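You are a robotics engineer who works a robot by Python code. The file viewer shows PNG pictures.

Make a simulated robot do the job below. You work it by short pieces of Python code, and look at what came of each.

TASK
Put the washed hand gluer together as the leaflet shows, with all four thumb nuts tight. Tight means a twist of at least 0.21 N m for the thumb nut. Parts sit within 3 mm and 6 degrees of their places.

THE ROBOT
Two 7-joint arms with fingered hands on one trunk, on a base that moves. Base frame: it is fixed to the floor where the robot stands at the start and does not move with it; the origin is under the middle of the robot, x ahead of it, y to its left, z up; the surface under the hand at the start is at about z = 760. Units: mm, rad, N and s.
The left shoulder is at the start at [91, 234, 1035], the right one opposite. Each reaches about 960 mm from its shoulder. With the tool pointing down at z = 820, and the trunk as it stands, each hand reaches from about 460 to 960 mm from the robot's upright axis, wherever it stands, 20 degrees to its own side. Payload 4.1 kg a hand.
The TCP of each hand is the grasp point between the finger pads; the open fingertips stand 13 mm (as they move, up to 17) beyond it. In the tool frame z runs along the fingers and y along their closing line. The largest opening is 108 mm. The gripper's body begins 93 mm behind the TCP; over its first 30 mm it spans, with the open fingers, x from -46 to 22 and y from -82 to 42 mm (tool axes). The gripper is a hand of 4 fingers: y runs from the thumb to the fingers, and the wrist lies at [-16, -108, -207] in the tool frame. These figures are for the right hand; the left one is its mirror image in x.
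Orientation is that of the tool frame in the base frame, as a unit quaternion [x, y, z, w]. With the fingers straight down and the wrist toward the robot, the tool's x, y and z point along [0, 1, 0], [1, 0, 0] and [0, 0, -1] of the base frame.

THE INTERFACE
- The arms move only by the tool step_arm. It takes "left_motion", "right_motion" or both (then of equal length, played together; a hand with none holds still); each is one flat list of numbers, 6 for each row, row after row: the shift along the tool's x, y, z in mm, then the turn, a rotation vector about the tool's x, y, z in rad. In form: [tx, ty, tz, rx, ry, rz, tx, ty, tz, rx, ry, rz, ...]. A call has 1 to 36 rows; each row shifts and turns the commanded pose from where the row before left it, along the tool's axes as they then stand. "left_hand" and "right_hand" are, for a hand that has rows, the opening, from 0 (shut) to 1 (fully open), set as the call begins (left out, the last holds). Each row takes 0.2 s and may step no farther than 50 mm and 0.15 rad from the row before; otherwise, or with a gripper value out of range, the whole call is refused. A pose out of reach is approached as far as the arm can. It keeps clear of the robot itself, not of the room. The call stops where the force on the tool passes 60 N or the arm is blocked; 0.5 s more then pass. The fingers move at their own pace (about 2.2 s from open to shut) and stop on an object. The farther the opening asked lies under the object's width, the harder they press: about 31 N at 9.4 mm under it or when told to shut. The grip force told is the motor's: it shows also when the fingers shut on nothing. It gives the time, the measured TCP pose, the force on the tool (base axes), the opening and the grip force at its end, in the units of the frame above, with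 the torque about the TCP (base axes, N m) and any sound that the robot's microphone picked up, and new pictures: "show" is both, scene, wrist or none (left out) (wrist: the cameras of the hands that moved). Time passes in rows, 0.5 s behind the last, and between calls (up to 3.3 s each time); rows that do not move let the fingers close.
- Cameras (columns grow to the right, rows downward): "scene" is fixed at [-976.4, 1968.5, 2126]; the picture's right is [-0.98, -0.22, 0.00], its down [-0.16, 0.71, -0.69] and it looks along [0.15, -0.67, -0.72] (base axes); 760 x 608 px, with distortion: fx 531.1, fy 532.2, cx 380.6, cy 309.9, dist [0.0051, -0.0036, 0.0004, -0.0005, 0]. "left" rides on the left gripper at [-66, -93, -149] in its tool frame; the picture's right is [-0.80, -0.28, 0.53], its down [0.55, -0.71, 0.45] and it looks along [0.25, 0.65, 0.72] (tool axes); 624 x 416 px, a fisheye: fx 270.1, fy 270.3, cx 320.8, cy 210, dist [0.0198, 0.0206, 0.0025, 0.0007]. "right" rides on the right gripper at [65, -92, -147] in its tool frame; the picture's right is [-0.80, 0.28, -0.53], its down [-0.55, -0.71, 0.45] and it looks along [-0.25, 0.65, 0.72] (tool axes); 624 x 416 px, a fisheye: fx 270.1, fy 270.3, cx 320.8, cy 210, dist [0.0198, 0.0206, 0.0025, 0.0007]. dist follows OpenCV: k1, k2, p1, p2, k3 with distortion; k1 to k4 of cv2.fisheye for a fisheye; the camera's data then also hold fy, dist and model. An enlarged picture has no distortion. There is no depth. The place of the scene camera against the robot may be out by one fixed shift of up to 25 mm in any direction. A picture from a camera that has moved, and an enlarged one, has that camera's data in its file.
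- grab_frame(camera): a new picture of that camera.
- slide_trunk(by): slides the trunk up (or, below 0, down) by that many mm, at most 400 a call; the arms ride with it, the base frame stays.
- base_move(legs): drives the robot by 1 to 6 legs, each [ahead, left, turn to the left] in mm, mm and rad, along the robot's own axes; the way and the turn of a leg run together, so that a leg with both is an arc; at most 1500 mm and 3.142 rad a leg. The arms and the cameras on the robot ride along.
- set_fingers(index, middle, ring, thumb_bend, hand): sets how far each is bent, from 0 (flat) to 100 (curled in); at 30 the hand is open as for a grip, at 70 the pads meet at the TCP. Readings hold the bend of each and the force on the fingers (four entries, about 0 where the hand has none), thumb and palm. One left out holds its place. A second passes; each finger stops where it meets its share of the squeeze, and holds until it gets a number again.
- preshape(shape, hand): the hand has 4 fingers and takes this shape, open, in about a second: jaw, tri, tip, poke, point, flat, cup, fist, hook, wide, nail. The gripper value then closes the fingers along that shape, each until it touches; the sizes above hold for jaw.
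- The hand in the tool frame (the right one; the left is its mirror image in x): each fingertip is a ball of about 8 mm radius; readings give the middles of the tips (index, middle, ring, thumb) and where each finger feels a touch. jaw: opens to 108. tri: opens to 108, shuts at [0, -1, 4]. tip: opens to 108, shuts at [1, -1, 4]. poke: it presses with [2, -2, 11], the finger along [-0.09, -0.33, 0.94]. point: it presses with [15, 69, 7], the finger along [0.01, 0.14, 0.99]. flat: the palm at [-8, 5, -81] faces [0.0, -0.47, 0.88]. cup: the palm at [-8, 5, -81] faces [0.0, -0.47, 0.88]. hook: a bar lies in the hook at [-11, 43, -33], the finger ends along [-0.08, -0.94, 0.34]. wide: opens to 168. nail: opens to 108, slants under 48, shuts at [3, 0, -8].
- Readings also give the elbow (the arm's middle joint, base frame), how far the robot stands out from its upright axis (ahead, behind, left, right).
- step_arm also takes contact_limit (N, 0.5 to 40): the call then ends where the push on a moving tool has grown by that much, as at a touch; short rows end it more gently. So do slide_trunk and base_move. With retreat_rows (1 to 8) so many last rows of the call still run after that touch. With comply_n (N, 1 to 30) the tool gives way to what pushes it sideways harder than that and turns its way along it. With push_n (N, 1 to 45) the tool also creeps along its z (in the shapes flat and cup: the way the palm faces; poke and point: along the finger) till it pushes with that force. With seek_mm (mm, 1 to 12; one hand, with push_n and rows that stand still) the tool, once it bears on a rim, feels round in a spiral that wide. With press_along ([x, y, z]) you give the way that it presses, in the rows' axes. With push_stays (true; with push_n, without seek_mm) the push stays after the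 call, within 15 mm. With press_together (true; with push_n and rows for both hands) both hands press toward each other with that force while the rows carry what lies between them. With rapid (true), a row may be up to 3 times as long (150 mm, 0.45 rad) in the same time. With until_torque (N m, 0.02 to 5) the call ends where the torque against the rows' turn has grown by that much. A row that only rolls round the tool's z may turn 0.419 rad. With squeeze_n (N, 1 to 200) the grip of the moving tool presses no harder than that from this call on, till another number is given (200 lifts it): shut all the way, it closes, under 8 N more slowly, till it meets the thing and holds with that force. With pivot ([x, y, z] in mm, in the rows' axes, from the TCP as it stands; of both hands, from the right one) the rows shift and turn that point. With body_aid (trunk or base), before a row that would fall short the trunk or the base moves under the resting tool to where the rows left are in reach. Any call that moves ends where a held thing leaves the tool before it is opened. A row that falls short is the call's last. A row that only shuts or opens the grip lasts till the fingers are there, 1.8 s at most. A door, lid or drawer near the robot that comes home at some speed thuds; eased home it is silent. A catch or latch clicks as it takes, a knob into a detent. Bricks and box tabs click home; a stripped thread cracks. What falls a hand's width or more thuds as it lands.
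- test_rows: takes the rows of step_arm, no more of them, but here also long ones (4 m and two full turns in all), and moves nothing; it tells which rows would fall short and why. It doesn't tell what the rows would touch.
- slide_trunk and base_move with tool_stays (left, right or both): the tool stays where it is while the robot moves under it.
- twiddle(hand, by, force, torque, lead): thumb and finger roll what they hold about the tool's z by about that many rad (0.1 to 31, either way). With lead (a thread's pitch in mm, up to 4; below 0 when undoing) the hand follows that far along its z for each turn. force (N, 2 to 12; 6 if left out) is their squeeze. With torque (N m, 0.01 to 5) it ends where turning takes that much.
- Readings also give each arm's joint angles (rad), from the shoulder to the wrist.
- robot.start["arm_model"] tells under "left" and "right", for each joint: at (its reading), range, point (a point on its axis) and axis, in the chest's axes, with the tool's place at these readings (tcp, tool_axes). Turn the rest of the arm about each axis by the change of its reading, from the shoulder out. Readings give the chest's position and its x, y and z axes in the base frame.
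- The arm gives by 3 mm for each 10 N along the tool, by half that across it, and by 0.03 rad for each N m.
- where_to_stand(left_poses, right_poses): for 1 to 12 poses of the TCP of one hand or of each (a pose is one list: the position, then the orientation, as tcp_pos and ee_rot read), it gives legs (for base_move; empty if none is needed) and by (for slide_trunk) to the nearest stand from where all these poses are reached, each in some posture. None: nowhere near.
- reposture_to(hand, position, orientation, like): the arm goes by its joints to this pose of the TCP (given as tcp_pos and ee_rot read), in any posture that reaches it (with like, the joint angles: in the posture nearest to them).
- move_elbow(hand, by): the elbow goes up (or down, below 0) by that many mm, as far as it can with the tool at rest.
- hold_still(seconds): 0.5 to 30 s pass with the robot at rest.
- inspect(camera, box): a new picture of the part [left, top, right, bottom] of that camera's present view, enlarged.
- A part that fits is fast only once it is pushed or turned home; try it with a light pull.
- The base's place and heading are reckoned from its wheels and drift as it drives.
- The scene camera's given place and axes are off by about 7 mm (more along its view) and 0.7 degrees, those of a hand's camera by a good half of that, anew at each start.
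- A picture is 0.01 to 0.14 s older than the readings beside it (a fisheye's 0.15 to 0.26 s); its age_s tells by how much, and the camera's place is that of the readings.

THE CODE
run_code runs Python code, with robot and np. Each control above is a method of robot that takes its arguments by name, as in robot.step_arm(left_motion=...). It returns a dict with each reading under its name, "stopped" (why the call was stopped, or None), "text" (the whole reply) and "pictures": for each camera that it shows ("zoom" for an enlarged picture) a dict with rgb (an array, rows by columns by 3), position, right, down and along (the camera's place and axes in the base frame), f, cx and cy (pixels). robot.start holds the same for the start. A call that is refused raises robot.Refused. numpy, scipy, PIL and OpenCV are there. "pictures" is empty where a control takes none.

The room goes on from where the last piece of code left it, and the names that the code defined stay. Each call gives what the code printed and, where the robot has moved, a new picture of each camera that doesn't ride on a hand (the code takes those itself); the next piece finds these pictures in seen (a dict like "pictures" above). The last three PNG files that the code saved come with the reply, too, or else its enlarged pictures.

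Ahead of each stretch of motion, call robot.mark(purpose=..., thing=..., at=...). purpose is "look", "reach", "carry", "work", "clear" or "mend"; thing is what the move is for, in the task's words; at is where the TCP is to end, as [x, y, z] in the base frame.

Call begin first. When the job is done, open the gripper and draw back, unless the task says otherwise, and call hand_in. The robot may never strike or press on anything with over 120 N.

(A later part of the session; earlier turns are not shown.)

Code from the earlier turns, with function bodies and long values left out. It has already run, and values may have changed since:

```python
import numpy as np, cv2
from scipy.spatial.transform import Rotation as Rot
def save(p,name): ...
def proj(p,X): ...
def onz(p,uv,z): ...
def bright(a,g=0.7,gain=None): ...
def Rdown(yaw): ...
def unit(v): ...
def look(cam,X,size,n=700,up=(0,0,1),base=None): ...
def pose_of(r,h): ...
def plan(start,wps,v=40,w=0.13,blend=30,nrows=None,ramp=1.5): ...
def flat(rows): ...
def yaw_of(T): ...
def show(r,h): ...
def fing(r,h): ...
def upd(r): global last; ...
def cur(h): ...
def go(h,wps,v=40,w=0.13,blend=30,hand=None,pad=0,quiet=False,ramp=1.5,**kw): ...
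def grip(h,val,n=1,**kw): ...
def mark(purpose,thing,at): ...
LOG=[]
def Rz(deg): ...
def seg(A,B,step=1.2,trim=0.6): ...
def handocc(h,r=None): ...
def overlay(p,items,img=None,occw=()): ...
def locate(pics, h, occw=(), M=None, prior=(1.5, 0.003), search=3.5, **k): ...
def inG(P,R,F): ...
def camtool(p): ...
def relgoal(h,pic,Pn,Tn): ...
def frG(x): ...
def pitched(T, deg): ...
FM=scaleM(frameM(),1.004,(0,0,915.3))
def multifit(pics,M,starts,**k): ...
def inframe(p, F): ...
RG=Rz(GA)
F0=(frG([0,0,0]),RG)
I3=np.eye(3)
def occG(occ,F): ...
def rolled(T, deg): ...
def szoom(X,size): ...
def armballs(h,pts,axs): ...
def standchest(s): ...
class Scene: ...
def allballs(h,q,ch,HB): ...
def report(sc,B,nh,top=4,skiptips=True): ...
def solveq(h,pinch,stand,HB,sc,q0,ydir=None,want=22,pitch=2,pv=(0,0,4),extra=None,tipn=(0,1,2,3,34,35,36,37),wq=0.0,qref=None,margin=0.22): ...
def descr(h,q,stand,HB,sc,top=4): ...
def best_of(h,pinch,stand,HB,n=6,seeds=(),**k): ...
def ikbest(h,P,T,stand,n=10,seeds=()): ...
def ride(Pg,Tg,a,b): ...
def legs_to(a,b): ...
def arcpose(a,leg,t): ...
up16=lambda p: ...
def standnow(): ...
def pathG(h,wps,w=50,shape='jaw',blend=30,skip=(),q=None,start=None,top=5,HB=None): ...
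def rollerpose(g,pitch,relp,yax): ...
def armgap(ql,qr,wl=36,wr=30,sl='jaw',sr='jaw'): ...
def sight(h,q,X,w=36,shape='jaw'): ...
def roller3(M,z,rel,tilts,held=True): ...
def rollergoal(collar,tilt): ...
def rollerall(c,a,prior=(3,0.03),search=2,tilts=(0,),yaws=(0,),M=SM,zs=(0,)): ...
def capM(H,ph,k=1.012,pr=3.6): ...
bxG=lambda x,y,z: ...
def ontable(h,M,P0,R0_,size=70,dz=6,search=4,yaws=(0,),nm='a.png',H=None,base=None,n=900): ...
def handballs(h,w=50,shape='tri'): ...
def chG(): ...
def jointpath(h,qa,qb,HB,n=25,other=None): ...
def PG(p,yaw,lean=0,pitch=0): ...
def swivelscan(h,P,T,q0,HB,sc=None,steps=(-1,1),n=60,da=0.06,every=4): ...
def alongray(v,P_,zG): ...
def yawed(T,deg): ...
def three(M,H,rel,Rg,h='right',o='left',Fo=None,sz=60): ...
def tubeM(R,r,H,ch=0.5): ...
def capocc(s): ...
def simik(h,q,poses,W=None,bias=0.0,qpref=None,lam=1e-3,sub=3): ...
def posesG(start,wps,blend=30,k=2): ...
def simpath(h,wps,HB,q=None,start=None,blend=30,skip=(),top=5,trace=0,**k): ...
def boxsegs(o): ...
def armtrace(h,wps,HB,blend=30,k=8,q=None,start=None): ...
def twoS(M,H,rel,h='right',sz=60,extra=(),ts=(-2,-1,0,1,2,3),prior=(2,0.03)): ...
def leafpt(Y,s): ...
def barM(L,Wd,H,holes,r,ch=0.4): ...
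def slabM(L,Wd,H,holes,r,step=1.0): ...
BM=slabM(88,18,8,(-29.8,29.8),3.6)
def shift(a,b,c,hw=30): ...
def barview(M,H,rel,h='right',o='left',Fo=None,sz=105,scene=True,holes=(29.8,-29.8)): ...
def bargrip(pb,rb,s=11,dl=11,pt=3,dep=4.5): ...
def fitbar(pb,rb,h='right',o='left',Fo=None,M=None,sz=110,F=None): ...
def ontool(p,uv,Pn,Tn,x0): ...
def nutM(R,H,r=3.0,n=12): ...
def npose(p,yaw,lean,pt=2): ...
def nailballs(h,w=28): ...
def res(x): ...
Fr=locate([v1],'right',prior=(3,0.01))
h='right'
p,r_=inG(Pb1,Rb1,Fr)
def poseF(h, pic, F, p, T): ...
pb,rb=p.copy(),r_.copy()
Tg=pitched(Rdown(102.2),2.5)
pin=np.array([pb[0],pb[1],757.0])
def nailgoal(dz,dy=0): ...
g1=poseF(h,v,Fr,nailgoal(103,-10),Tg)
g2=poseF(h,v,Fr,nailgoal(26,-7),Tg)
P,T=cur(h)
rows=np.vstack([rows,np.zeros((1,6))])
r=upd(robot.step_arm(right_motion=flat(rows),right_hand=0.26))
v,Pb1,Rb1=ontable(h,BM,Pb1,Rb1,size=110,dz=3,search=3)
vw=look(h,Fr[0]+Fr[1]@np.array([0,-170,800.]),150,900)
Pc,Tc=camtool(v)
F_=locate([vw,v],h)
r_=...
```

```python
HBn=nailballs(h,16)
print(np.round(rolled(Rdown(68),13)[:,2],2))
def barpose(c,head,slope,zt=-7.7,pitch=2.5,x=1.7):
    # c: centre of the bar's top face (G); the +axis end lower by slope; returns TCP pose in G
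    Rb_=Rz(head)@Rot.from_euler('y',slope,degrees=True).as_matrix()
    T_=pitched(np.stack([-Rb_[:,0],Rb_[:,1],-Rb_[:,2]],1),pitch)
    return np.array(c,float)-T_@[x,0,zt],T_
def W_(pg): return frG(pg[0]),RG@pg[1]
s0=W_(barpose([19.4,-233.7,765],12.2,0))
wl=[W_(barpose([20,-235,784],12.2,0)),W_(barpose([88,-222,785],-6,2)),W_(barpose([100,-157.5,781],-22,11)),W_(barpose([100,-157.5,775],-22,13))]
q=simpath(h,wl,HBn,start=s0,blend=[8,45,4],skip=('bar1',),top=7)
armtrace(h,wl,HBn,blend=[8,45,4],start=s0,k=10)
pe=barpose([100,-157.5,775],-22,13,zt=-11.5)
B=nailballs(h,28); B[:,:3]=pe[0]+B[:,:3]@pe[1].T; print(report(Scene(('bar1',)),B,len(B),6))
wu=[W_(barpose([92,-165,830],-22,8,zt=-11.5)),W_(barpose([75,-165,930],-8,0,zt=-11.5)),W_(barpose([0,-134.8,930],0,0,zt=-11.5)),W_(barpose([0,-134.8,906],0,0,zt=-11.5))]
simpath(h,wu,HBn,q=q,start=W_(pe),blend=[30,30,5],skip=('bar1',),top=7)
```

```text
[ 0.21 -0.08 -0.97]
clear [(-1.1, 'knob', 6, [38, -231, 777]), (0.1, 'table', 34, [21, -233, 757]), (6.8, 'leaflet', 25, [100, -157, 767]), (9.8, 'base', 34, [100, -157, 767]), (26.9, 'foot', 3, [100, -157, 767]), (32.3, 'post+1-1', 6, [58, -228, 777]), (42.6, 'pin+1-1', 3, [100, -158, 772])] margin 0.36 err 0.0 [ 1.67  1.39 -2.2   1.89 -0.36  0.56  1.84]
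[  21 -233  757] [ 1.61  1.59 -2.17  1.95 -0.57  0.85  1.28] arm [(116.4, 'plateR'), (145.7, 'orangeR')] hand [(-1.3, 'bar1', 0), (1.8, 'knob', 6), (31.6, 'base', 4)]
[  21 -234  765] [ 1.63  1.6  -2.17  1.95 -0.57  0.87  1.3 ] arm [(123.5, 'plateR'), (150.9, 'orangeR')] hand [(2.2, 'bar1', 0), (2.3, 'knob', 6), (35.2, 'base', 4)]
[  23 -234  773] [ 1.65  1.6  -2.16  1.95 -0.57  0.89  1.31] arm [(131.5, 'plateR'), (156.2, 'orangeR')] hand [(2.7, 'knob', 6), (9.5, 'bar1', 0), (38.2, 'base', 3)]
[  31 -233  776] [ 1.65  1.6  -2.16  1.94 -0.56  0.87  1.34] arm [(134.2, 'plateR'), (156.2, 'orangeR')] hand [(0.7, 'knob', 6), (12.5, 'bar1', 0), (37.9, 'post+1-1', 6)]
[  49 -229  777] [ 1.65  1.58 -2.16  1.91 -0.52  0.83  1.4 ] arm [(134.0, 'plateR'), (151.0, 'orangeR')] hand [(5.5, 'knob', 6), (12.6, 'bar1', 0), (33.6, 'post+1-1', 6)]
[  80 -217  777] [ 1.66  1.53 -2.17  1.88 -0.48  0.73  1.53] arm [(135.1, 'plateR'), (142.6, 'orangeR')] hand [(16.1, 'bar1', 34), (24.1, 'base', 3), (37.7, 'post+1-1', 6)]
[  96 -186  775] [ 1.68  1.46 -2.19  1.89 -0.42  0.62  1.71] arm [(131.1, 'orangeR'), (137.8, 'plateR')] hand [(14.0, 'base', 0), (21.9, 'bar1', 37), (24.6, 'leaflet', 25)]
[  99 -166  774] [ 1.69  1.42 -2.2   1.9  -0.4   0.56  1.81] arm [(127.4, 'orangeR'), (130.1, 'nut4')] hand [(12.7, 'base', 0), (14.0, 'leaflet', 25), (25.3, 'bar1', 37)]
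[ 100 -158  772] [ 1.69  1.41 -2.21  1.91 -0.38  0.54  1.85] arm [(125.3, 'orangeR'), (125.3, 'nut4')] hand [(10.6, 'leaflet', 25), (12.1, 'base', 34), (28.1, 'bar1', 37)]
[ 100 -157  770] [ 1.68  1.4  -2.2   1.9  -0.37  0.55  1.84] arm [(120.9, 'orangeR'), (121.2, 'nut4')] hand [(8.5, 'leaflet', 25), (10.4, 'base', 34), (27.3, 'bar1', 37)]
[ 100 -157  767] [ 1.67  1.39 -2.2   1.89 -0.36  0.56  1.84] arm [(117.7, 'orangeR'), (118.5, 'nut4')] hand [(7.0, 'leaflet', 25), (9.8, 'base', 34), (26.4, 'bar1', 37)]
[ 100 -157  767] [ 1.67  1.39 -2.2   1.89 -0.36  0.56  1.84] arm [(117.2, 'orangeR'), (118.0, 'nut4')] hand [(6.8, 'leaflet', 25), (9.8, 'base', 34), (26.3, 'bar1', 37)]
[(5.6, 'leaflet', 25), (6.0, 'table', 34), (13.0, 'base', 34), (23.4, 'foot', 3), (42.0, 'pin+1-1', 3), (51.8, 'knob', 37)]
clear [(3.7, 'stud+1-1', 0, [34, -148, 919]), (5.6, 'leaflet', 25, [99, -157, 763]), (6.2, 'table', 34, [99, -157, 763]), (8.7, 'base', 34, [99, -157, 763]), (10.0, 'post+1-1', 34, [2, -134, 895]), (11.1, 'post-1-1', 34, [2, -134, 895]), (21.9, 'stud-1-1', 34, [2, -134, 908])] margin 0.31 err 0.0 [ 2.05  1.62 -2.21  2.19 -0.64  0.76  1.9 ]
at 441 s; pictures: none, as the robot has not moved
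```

```python
wl=[W_(barpose([21,-238,784],12.2,0)),W_(barpose([88,-228,785],0,1)),W_(barpose([97.5,-157.8,781.5],-25,6)),W_(barpose([97.5,-157.8,777],-25,7))]
q=simpath(h,wl,HBn,start=s0,blend=[8,45,4],skip=('bar1',),top=7)
Pa=alongray(v,Pb1,765.0)
Tw=np.array(Rb1); Tn=pitched(np.stack([-Tw[:,0],Tw[:,1],-Tw[:,2]],1),2.5)
gA=relgoal(h,v,Pa-Tn@[1.7,2.5,0]+[0,0,3],Tn); gB=relgoal(h,v,Pa-Tn@[1.7,2.5,0]+[0,0,-13],Tn)
print(np.round(gA[0]-cur(h)[0],1),np.round(gB[0],1))
r=go(h,[gA,gB],v=4,blend=3,ramp=1,contact_limit=2.5); fing(r,h); print(r.get('right_touch'))
v2,Pb2,Rb2=ontable(h,BM,Pa,Rb1,size=100,dz=3,search=3)
```

```text
clear [(0.1, 'table', 34, [21, -233, 757]), (1.8, 'knob', 6, [21, -233, 757]), (9.0, 'base', 34, [98, -158, 769]), (13.4, 'leaflet', 25, [98, -158, 769]), (29.4, 'foot', 3, [98, -158, 769]), (36.7, 'post+1-1', 6, [63, -231, 777]), (40.6, 'pin+1-1', 6, [97, -167, 774])] margin 0.31 err 0.0 [ 1.72  1.43 -2.24  1.98 -0.45  0.41  1.9 ]
[ -2.6   1.6 -15.7] [ 461.8 -273.7  755.5]
t 443.0 right P [ 462.2 -273.2  761.4] yaw 108.37 z-axis [-0.008, 0.037, -0.999] w 28.5 grip 0.1 F [0.7, 0.2, 1.6] M [-0.01, 0.0, 0.02] | stopped: stopped in row 9 (right hand): the force on the tool changed by as much as was asked; the commanded pose now lies on the row's line, as far along as the tool got
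   > right joints allow a turn about the tool's z of: [0.873, -4.887]
   > stopped in row 9 (right hand): the force on the tool changed by as much as was asked; the commanded pose now lies on the row's line, as far along as the tool got
   rows 9 err [0.41 0.46 5.86] [-0.2 -4.4  6.3]
   tips [[2.4, 22.1, -8.1], [-9.7, -3.3, -51.0], [-26.8, -6.9, -60.1], [0.4, -22.1, -9.2]] ff [0.0, 0.0, 0.0, 0.1, 1.2, 0.1] bend [68.0, 93.0, 95.0, 30.0] q [1.606, 1.618, -2.162, 1.958, -0.588, 0.862, 1.279]
[None, None, None, [6.1, -17.8, 0.3]]
best inliers 140/230
found [ 461.22 -268.8   767.69] G [  16.6 -234.8  763.2] shift [ 1.91  1.51 -1.85] yaw 18.06 in tool [ 0.05  4.77 -7.1 ] pic-read [ 0.5  0.2 -1. ]
at 443 s; pictures: scene, a.png
```

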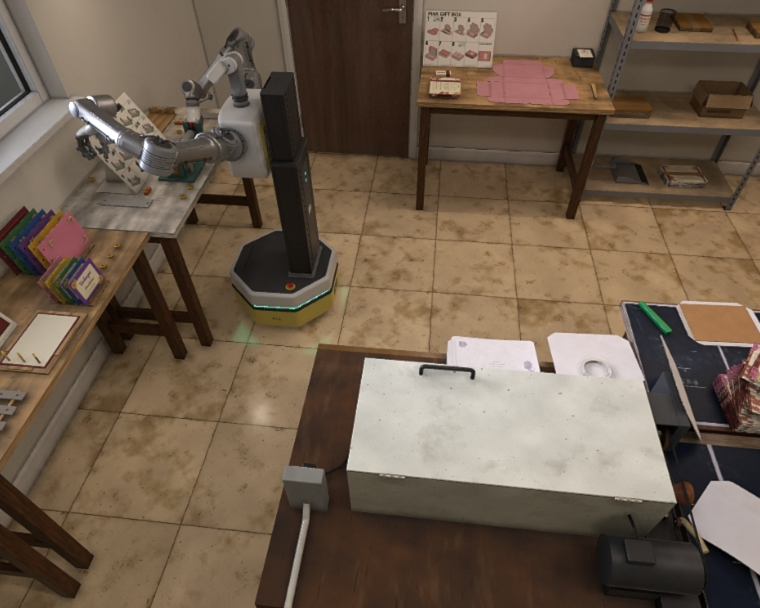

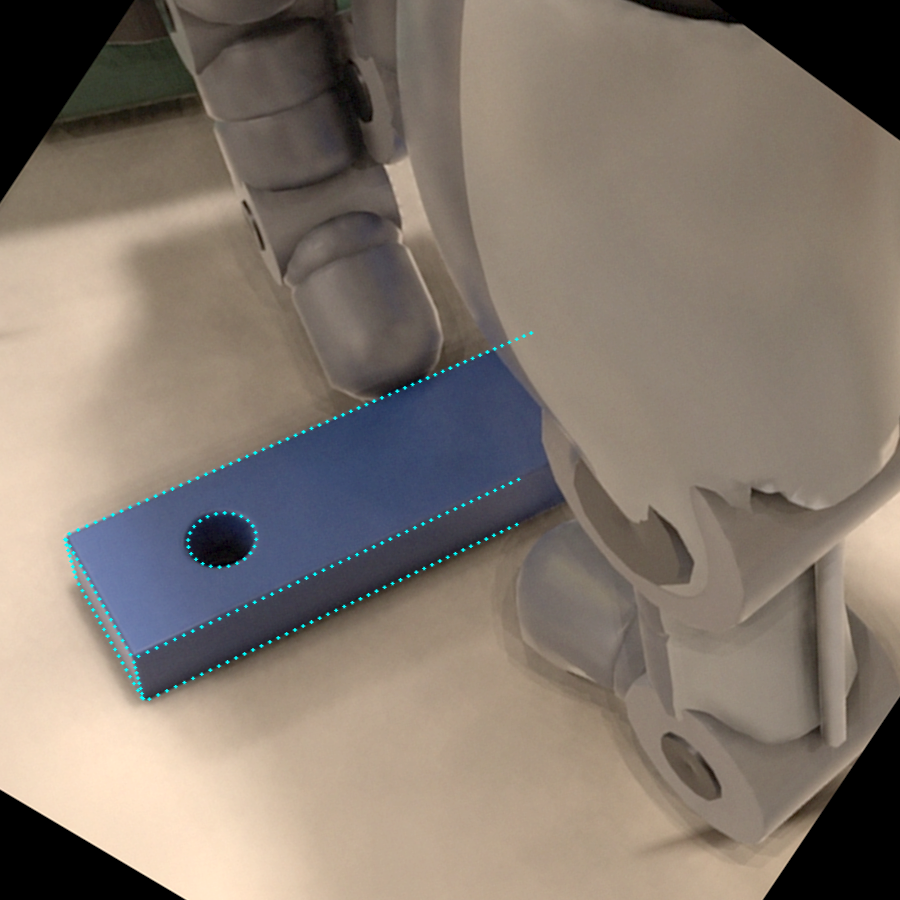

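```python
mark('reach','second blue bar',cur(h)[0])
r=upd(robot.step_arm(right_motion=[-0.7,0.8,0,0,0,0]*2+[0]*6*4,right_hand=0.0,squeeze_n=8,push_n=3)); show(r,h); fing(r,h); print(r.get('right_touch'))
v3,Pb3,Rb3=ontable(h,BM,Pb2-cur(h)[1]@[0,3,0],Rb2,size=100,dz=3,search=3)
```

```text
t 444.7 right P [ 463.5 -270.9  760.8] yaw 108.26 z-axis [-0.006, 0.039, -0.999] w 16.0 grip 8.4 F [0.0, -0.6, 3.6] M [-0.01, 0.05, 0.0] | stopped: None
   > right joints allow a turn about the tool's z of: [0.873, -4.887]
   tips [[1.6, 17.1, -8.4], [-8.6, -3.6, -58.7], [-26.7, -6.9, -67.4], [2.3, -13.7, -9.9]] ff [6.5, 0.1, 0.0, 0.0, 6.9, 0.1] bend [71.0, 97.0, 99.0, 31.0] q [1.602, 1.613, -2.161, 1.957, -0.585, 0.859, 1.281]
[[1.8, 11.9, -8.0], None, None, [-0.1, -5.4, -6.9]]
best inliers 157/196
found [ 461.38 -266.05  766.08] G [  17.  -232.1  761.5] shift [-0.78  5.6  -1.49] yaw 19.21 in tool [ 1.29  4.69 -4.27] pic-read [0.5 1.  0.8]
at 445 s; pictures: scene, a.png
```

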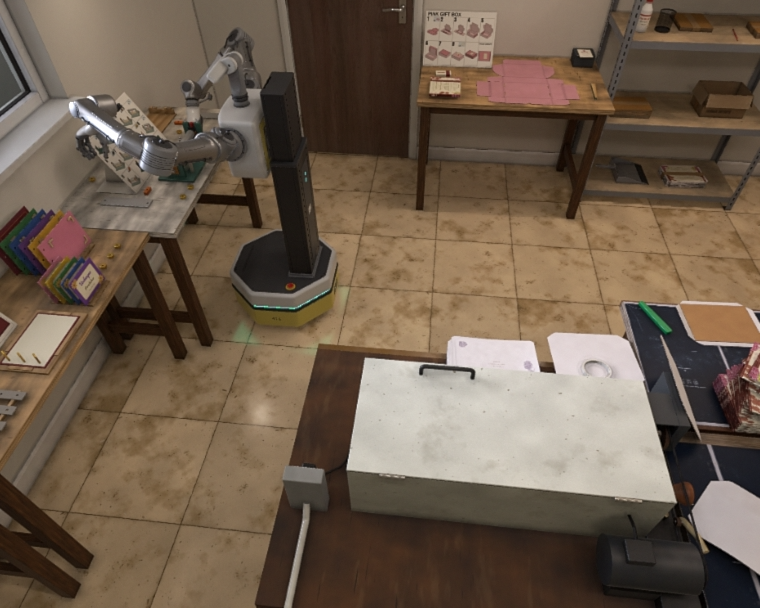

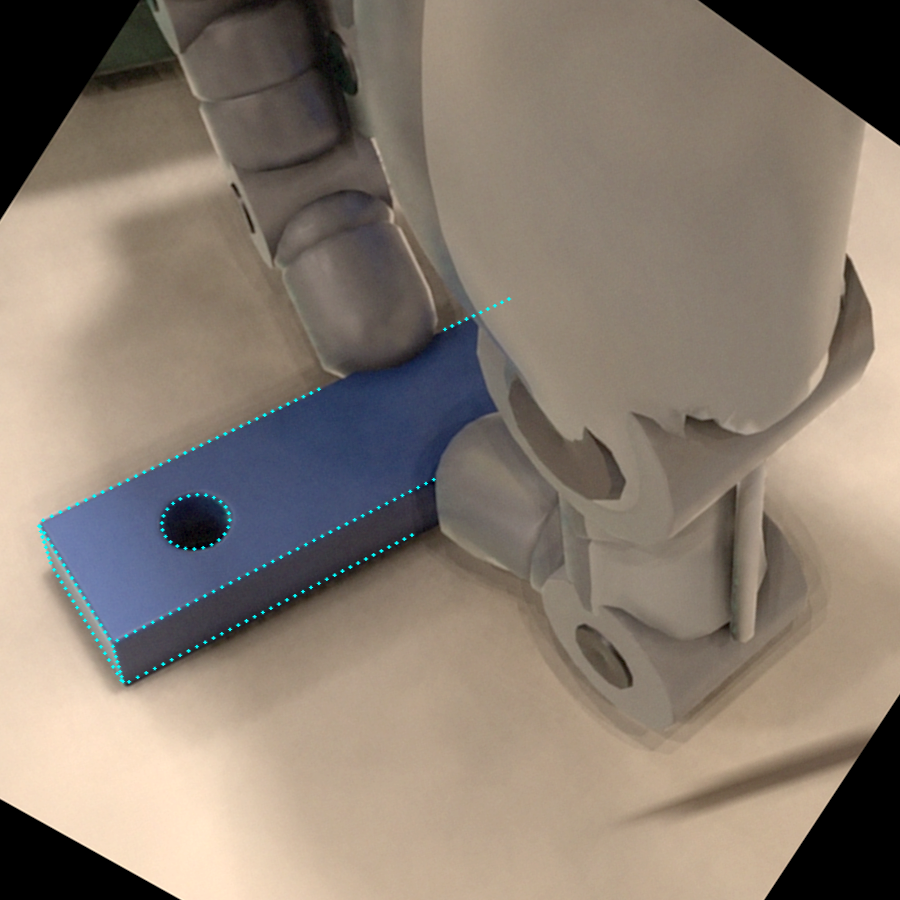

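```python
def barpose(c,head,slope,rel=(2.3,3.2,-7.5),pitch=2.3):
    Rb_=Rz(head)@Rot.from_euler('y',slope,degrees=True).as_matrix()
    T_=pitched(np.stack([-Rb_[:,0],Rb_[:,1],-Rb_[:,2]],1),pitch)
    return np.array(c,float)-T_@np.array(rel),T_
s0=W_(barpose([19.6,-232.7,765],12.2,0)); dW=cur(h)[0]-s0[0]; dW[2]+=0.7; print(np.round(dW,1))
def Wd_(pg): return frG(pg[0])+dW,RG@pg[1]
wl=[Wd_(barpose([21,-236,784],12.2,0)),Wd_(barpose([88,-227,785.5],0,1)),Wd_(barpose([97.5,-157.8,783],-25,6))]
mark('carry','second blue bar',wl[-1][0])
r=go(h,wl,v=14,w=0.07,blend=[8,45],ramp=2.5,pad=1); fing(r,h); print(r.get('right_touch'))
P,T=cur(h); v4=look(h,P+T@np.array([10,5,0]),130,1000); 
vw=look(h,frG([45,-130,800]),190,900)
save(bright(v4),'a.png'); save(bright(vw),'b.png')
```

```text
[-3.5 -2.6 -0.4]
t 448.4 right P [ 534.4 -196.9  776.5] yaw 71.99 z-axis [-0.084, 0.066, -0.994] w 10.4 grip 8.7 F [3.2, -7.9, -0.1] M [-0.02, 0.02, 0.12] | stopped: stopped in row 16 (right hand): the held thing left the tool; the commanded pose is now the measured one
   > right joints allow a turn about the tool's z of: [0.349, -5.585]
   > stopped in row 16 (right hand): the held thing left the tool; the commanded pose is now the measured one
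   rows 16 err [ 4.03 -7.54 -2.8 ] [-4.1 -2.7 19.1]
   tips [[2.9, 9.4, -9.8], [-9.7, -1.9, -62.9], [-26.9, -3.6, -71.0], [1.2, -15.0, -8.2]] ff [0.0, 0.0, 0.0, 0.0, 9.0, 0.0] bend [74.0, 100.0, 100.0, 26.0] q [1.703, 1.482, -2.203, 1.977, -0.529, 0.452, 1.927]
[None, None, None, [5.8, -11.8, 1.1]]
at 451 s; pictures: scene, a.png, b.png
```

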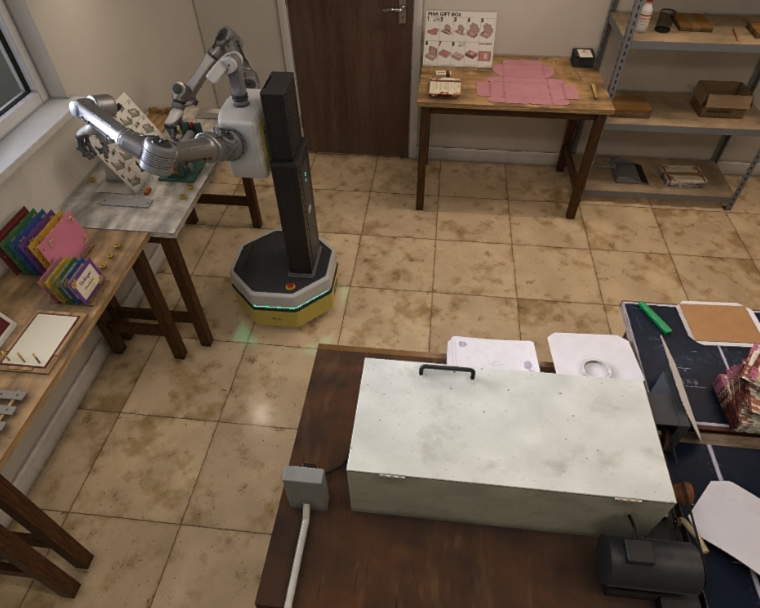

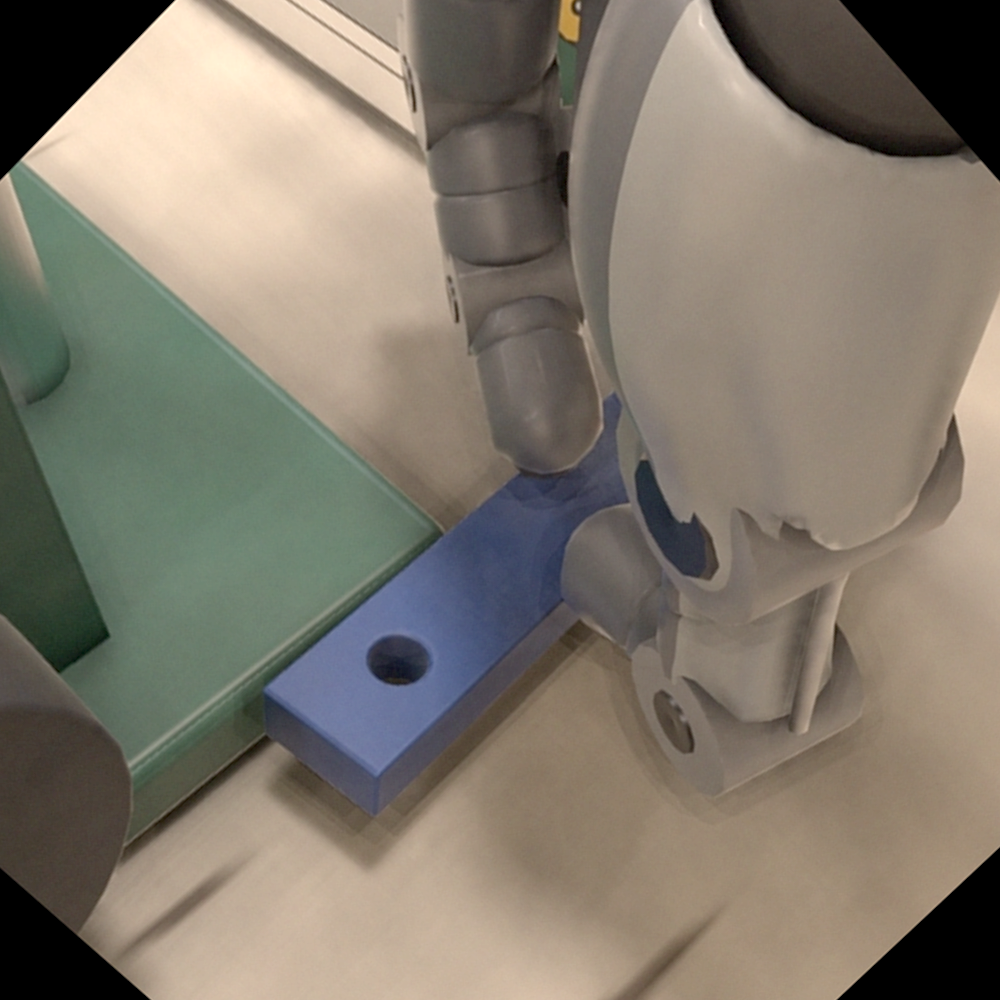

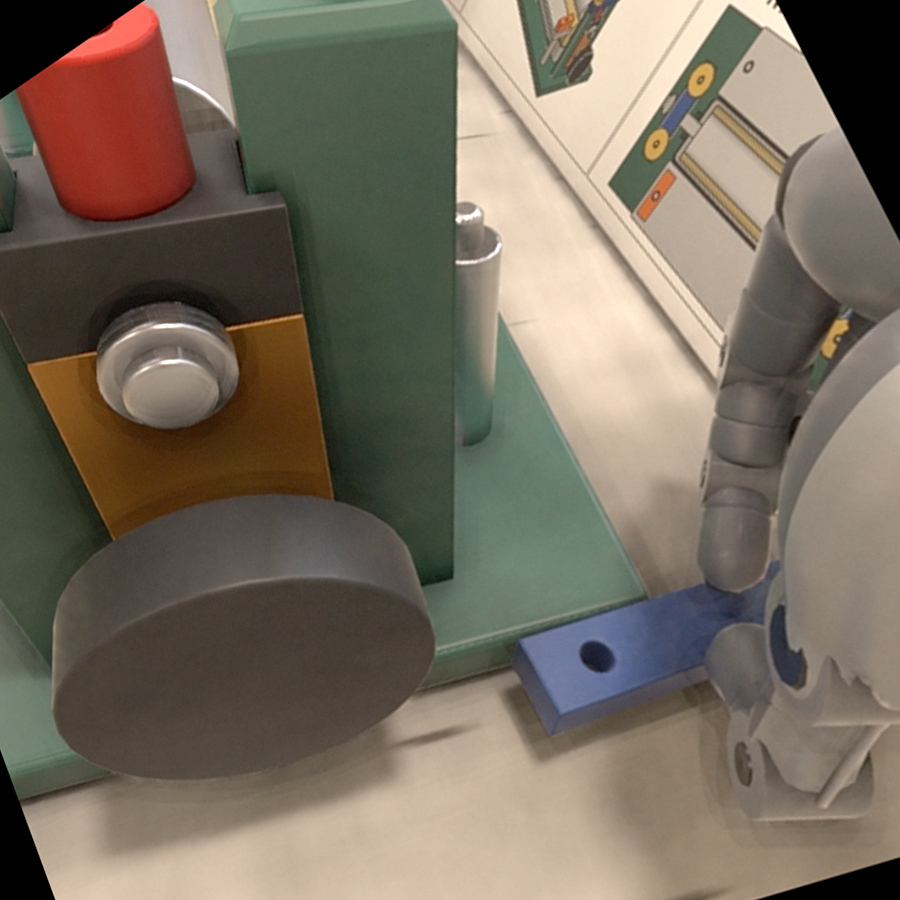

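```python
P,T=cur(h)
v4=look(h,P+T@np.array([12,2,5]),110,1000)
F_=locate([vw,v4],h); print(np.round(F_[0]-F0[0],2))
Pc,Tc=camtool(v4); print('tool in G',np.round(inG(Pc,Tc,F_)[0],1),yaw_of(inG(Pc,Tc,F_)[1]))
vG=inframe(v4,F_); oc=occG(handocc(h),F0)
starts=[(np.array([x,-166.,z]),Rz(0)@Rot.from_euler('y',s,degrees=True).as_matrix()) for x in (94,98) for z in (768,772) for s in (0,6)]
p2,r2=multifit([vG],BM,starts,prior=(3,0.08),search=3,depth=2,occw=oc)
print(np.round(p2,1),np.round(Rot.from_matrix(r2).as_euler('ZYX',degrees=True),1))
print('corners',[np.round(p2+r2@[x,y,-8],1).tolist() for x in (-44,44) for y in (-9,9)])
save(overlay(vG,[(FM,np.zeros(3),I3),(BM,p2,r2)],occw=oc),'a.png')
save(overlay(inframe(vw,F_),[(FM,np.zeros(3),I3),(BM,p2,r2)],occw=oc),'b.png')
save(bright(szoom(frG([90,-165,770]),200)),'c.png')
```

```text
frame shift [-1.12 -2.24 -0.35] sd [0.09 0.21 0.12] turn deg [-0.06  0.08 -0.12] sd [0.05 0.06 0.04] inl 157/592
[-1.81 -2.8  -0.37]
tool in G [  98.8 -168.4  772.6] 65.80080387008458
best inliers 157/225
[  94.5 -166.3  770.6] [ 7.1  9.7 -3. ]
corners [[51.4, -181.1, 770.7], [49.0, -163.3, 769.7], [137.5, -170.4, 755.8], [135.1, -152.6, 754.9]]
at 456 s; pictures: a.png, b.png, c.png
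```

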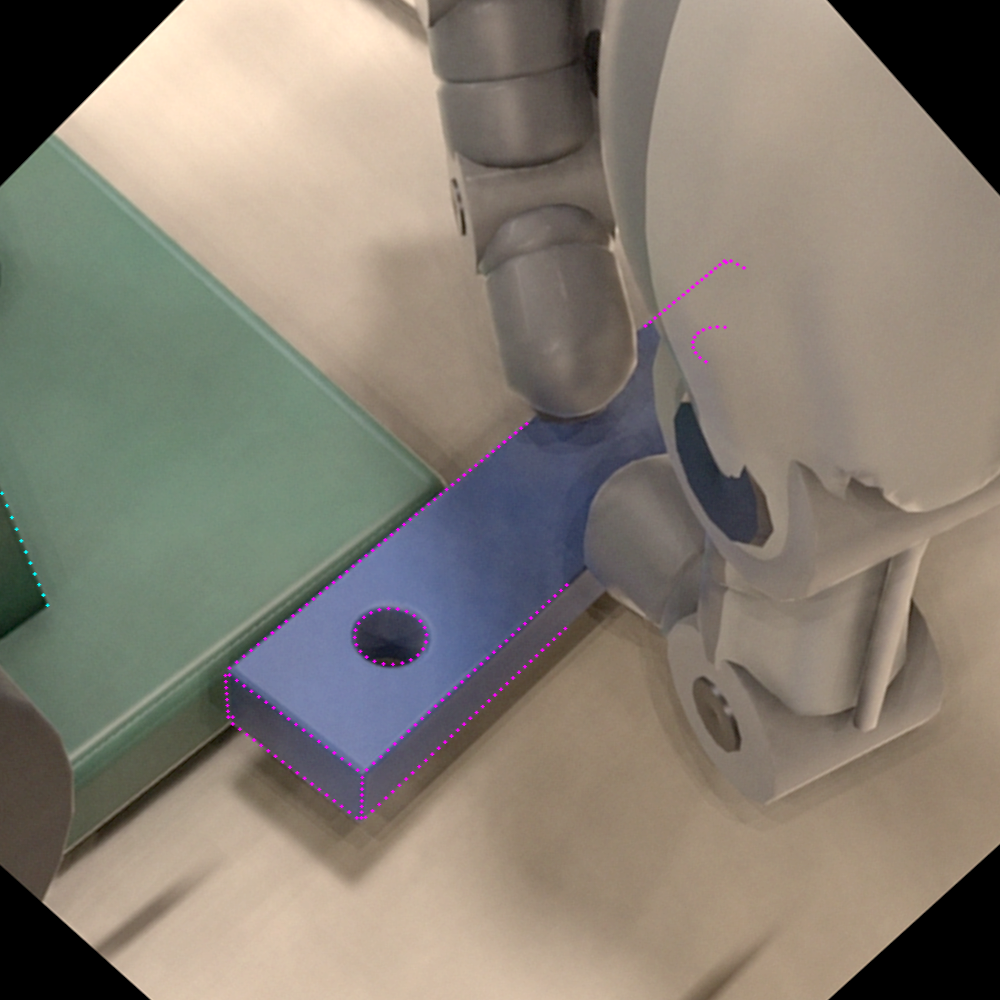

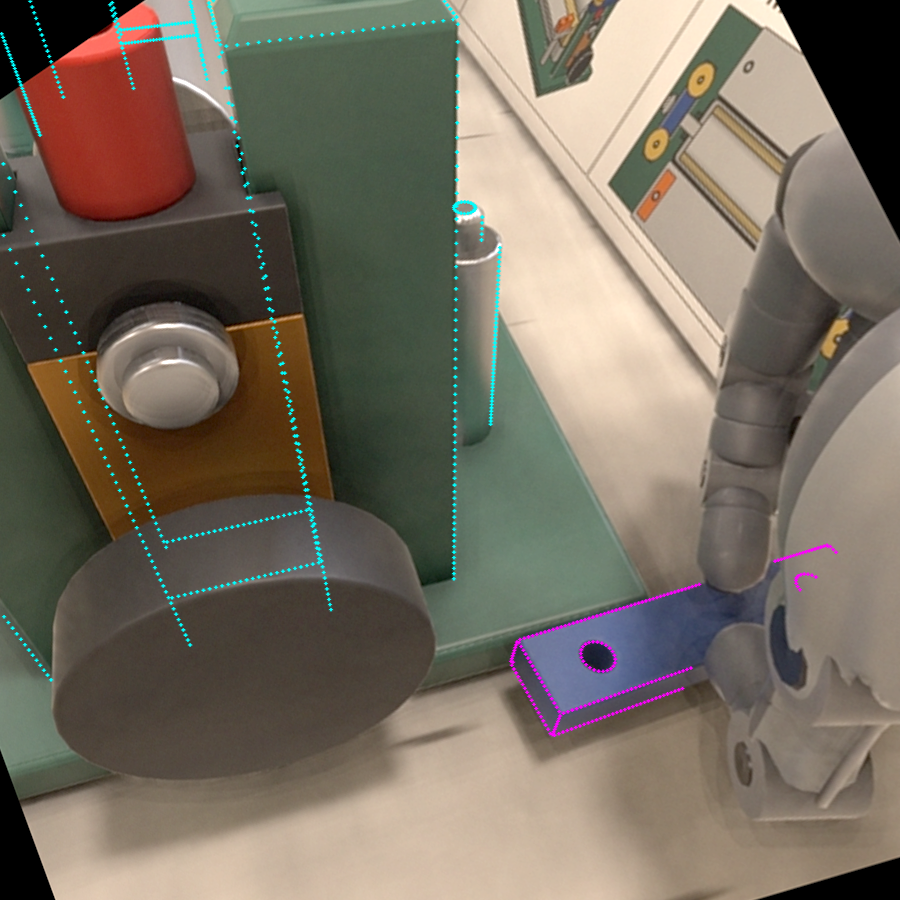

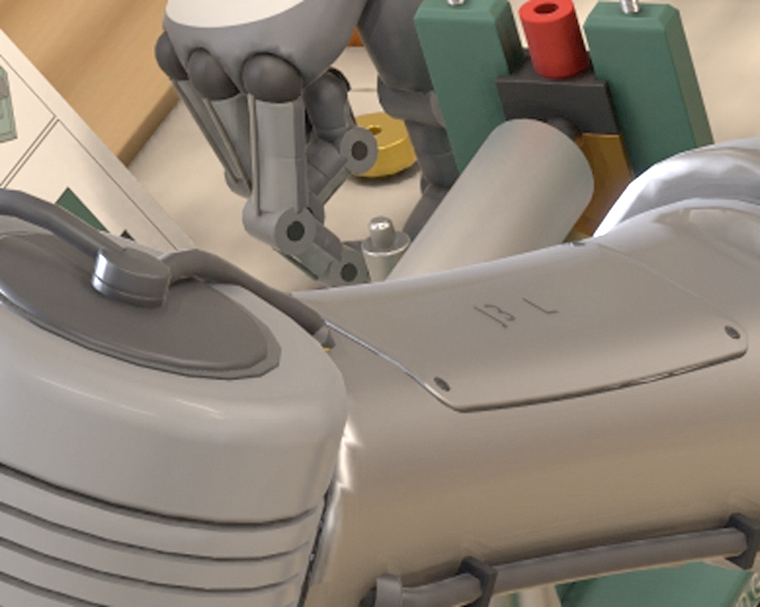

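```python
Fr=F_
pt,rt=inG(Pc,Tc,Fr)
gA=poseF(h,v4,Fr,pt+[0,-0.5,-6.5],rt)
Tg=pitched(Rdown(80),2.5); gB=poseF(h,v4,Fr,np.array([95.5,-167,768.5])-Tg@[1.7,0,0],Tg)
mark('mend','second blue bar',gA[0])
r=go(h,[gA],v=2.5,ramp=1); fing(r,h)
r=go(h,[gB],v=3,w=0.05,ramp=2,hand=0.30,pad=1); fing(r,h)
P,T=cur(h)
v4=look(h,P+T@np.array([12,2,5]),110,1000); vw=look(h,frG([45,-130,800]),190,900)
F_=locate([vw,v4],h); Pc,Tc=camtool(v4); print('tool in G',np.round(inG(Pc,Tc,F_)[0],1),yaw_of(inG(Pc,Tc,F_)[1]))
vG=inframe(v4,F_); oc=occG(handocc(h),F0)
starts=[(np.array([x,y,764.5]),Rz(a)) for x in (95,) for y in (-166,-169) for a in (-3,2,7)]
p2,r2=multifit([vG],BM,starts,prior=(3,[0.01,0.01,0.08]),search=3,depth=2,occw=oc)
print(np.round(p2,1),np.round(Rot.from_matrix(r2).as_euler('ZYX',degrees=True),1))
save(overlay(vG,[(FM,np.zeros(3),I3),(BM,p2,r2)],occw=oc),'a.png')
```

```text
t 457.5 right P [ 535.  -197.5  771.3] yaw 71.74 z-axis [-0.084, 0.068, -0.994] w 11.2 grip 7.4 F [2.4, -9.1, 2.7] M [-0.03, 0.01, 0.09] | stopped: None
   > right joints allow a turn about the tool's z of: [0.349, -5.585]
   rows 4 err [ 0.55 -0.09  1.3 ] [ 1.8 -0.1 -4.3]
   tips [[2.9, 9.4, -9.8], [-9.7, -1.9, -62.9], [-26.9, -3.6, -71.0], [1.2, -13.9, -8.6]] ff [0.0, 0.1, 0.0, 0.0, 9.8, 0.1] bend [74.0, 100.0, 100.0, 28.0] q [1.686, 1.477, -2.197, 1.972, -0.522, 0.447, 1.913]
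t 460.3 right P [ 529.3 -192.8  772. ] yaw 86.16 z-axis [-0.0, 0.042, -0.999] w 32.8 grip 0.2 F [-0.4, -0.7, 0.1] M [-0.01, 0.0, -0.04] | stopped: None
   > right joints allow a turn about the tool's z of: [0.524, -5.411]
   rows 9 err [-3.33  3.18 -0.44] [ 0.5  1.9 -0.4]
   tips [[0.9, 24.1, -6.8], [-9.1, -3.6, -50.4], [-26.9, -6.8, -59.6], [-1.1, -23.9, -9.7]] ff [0.0, 0.1, 0.0, 0.0, 0.0, 0.0] bend [65.0, 93.0, 95.0, 28.0] q [1.644, 1.464, -2.124, 1.96, -0.559, 0.536, 1.716]
frame shift [-1.99 -0.87 -0.06] sd [0.08 0.2  0.18] turn deg [-0.15 -0.05 -0.14] sd [0.05 0.05 0.03] inl 198/647
tool in G [  94.5 -165.   768.7] 80.08501590731343
best inliers 156/216
[  93.8 -165.6  761.8] [10.7  0.  -0.2]
at 460 s; pictures: scene, a.png
```

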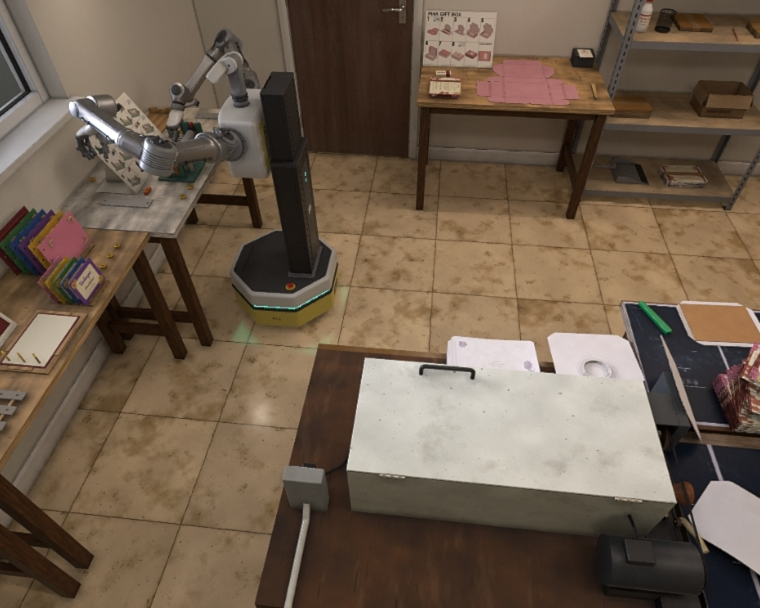

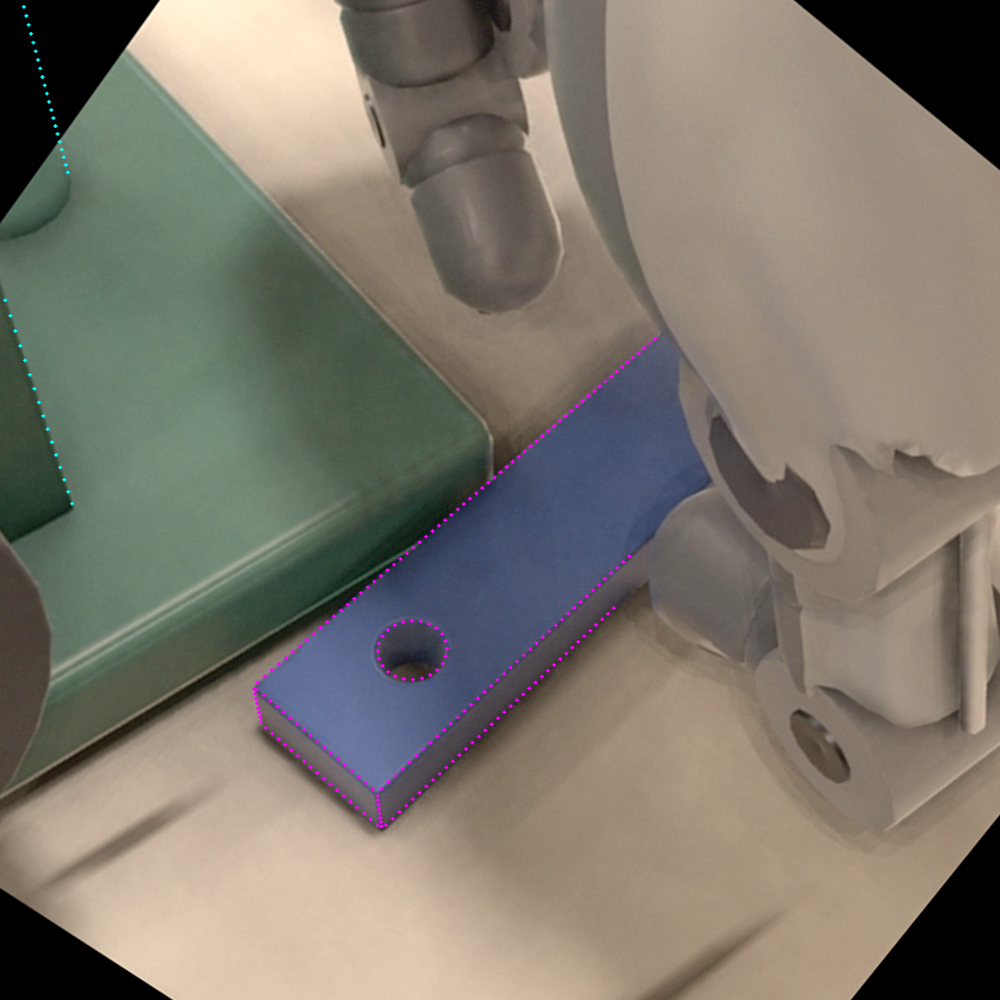

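```python
Fr=F_
for uv in [(486,425),(300,228),(135,60),(475,425),(60,672),(300,530)]:
    print(uv,np.round(onz(vG,uv,770.5),1))
print('bottom edge',[np.round(onz(vG,uv,z),1) for uv in [(20,782),(200,668)] for z in (756,757)])
d=unit(p2-vG['position']); 
for zg in (763,764): print(np.round(p2+d*(zg-p2[2])/d[2],1))
print('post foot',np.round(onz(vG,(73,508),770.5),1))
E=[seg([84,-157,770.5],[84,-100,770.5]),seg([84,-157,770.5],[20,-157,770.5]),seg([84,-157,756],[20,-157,756]),seg([84,-157,756],[84,-157,770.5])]
im=np.array(bright(v4)); 
for e in E:
    for u in proj(vG,e[:,:3]): cv2.circle(im,(int(u[0]),int(u[1])),1,(0,255,255),-1)
save(im,'a.png')
```

```text
(486, 425) [  84.4 -157.3  770.5]
(300, 228) [  84.4 -120.3  770.5]
(135, 60) [ 83.8 -82.6 770.5]
(475, 425) [  83.4 -156.6  770.5]
(60, 672) [  32.7 -157.2  770.5]
(300, 530) [  60.7 -157.   770.5]
bottom edge [array([  24.9, -157. ,  756. ]), array([  24.8, -157.6,  757. ]), array([  46.8, -156.4,  756. ]), array([  46.6, -157. ,  757. ])]
[  93.2 -166.3  763. ]
[  92.7 -166.8  764. ]
post foot [  43.3 -140.4  770.5]
at 460 s; pictures: a.png
```

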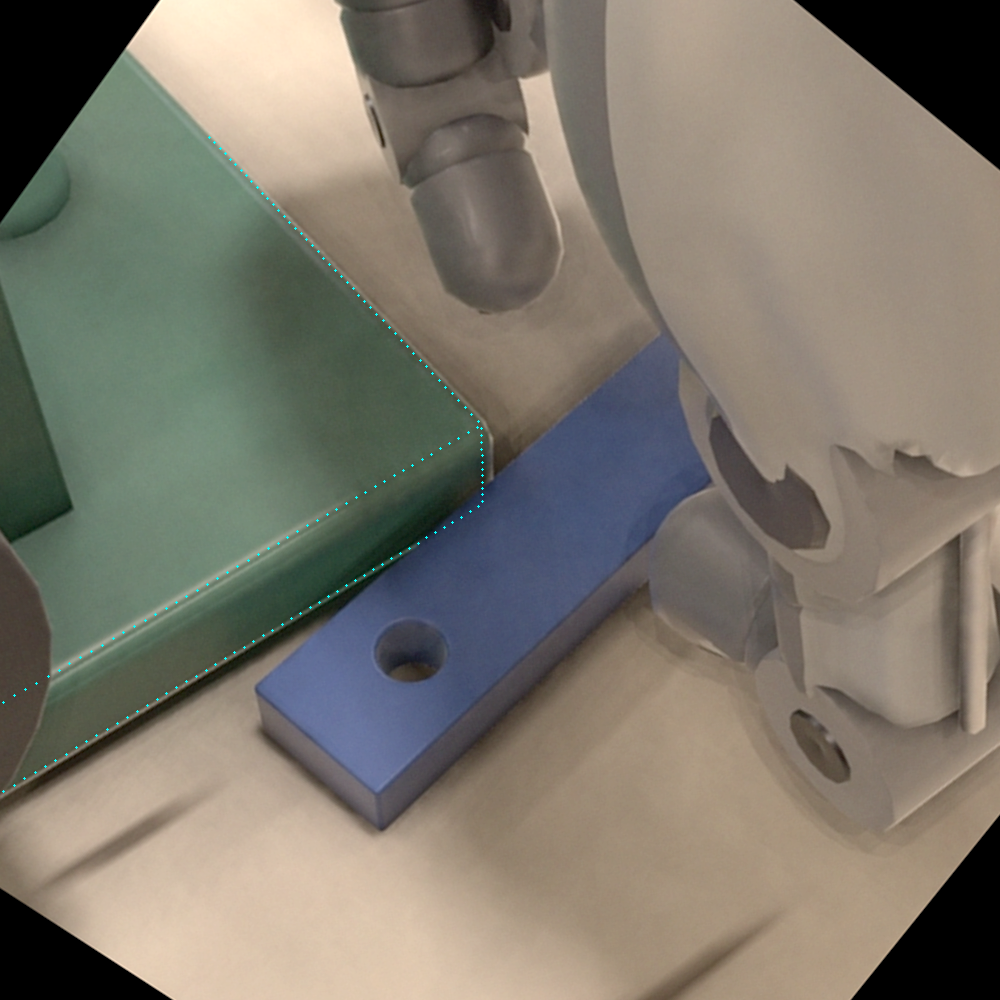

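```python
pt,rt=inG(Pc,Tc,Fr)
gA=poseF(h,v4,Fr,pt+[0.7,-2.5,-18],pitched(Rdown(80),2.0))
r=go(h,[gA],v=4,ramp=1,contact_limit=2.5); fing(r,h); print(r.get('right_touch'))
assert r['stopped'] and cur(h)[0][2]<762.5
r=upd(robot.step_arm(right_motion=[0,-0.6,0,0,0,0]*5+[0]*6*2,right_hand=0.0,squeeze_n=5,push_n=3)); show(r,h); fing(r,h); print(r.get('right_touch'))
P,T=cur(h)
v4=look(h,P+T@np.array([12,2,-3]),110,1000); vw=look(h,frG([45,-130,800]),190,900)
F_=locate([vw,v4],h); Pc,Tc=camtool(v4); pt,rt=inG(Pc,Tc,F_); print('tool in G',np.round(pt,1),yaw_of(rt))
vG=inframe(v4,F_); oc=occG(handocc(h),F0)
c0=pt+rt@[1.5,0,-7]
starts=[(c0,Rz(a)) for a in (-10,-5,0,5,10)]
p2,r2=multifit([vG],BM,starts,prior=(3,[0.02,0.02,0.08]),search=3,depth=2,occw=oc)
print(np.round(p2,1),np.round(Rot.from_matrix(r2).as_euler('ZYX',degrees=True),1),'in tool',np.round(rt.T@(p2-pt),1))
save(overlay(vG,[(FM,np.zeros(3),I3),(BM,p2,r2)],occw=oc),'a.png')
```

```text
t 461.9 right P [ 529.5 -196.   762.3] yaw 86.17 z-axis [-0.001, 0.036, -0.999] w 32.7 grip 0.1 F [0.9, -0.3, -0.4] M [0.02, -0.02, -0.02] | stopped: stopped in row 6 (right hand): the force on the tool changed by as much as was asked; the commanded pose now lies on the row's line, as far along as the tool got
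   > right joints allow a turn about the tool's z of: [0.524, -5.411]
   > stopped in row 6 (right hand): the force on the tool changed by as much as was asked; the commanded pose now lies on the row's line, as far along as the tool got
   rows 6 err [-0.79 -0.77  8.3 ] [2.5 3.8 1.6]
   tips [[0.9, 24.1, -6.8], [-9.1, -3.6, -50.4], [-26.9, -6.8, -59.6], [-1.1, -23.9, -9.7]] ff [0.1, 0.0, 0.0, 0.1, 0.0, 0.0] bend [65.0, 93.0, 95.0, 29.0] q [1.618, 1.456, -2.121, 1.953, -0.559, 0.522, 1.698]
None
t 464.9 right P [ 530.4 -196.2  760.4] yaw 86.17 z-axis [0.003, 0.036, -0.999] w 15.2 grip 5.5 F [0.1, 2.0, 2.4] M [0.01, -0.02, 0.0] | stopped: None
   > right joints allow a turn about the tool's z of: [0.524, -5.411]
   tips [[2.3, 14.8, -7.4], [-9.0, -3.2, -60.8], [-27.4, -5.4, -69.2], [1.0, -15.9, -9.6]] ff [6.7, 0.0, 0.1, 0.0, 3.9, 0.0] bend [71.0, 99.0, 100.0, 30.0] q [1.609, 1.457, -2.115, 1.95, -0.553, 0.524, 1.688]
[[1.2, 10.4, -4.7], None, None, [2.8, -10.5, -9.6]]
frame shift [-1.33 -1.52 -0.84] sd [0.11 0.31 0.21] turn deg [-0.02  0.01  0.14] sd [0.07 0.06 0.03] inl 144/696
tool in G [  95.1 -168.9  757.2] 79.76340917775079
best inliers 159/197
[  92.7 -168.6  764.8] [ 7.9 -1.  -1.5] in tool [ 2.4  0.2 -7.5]
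at 465 s; pictures: scene, a.png
```

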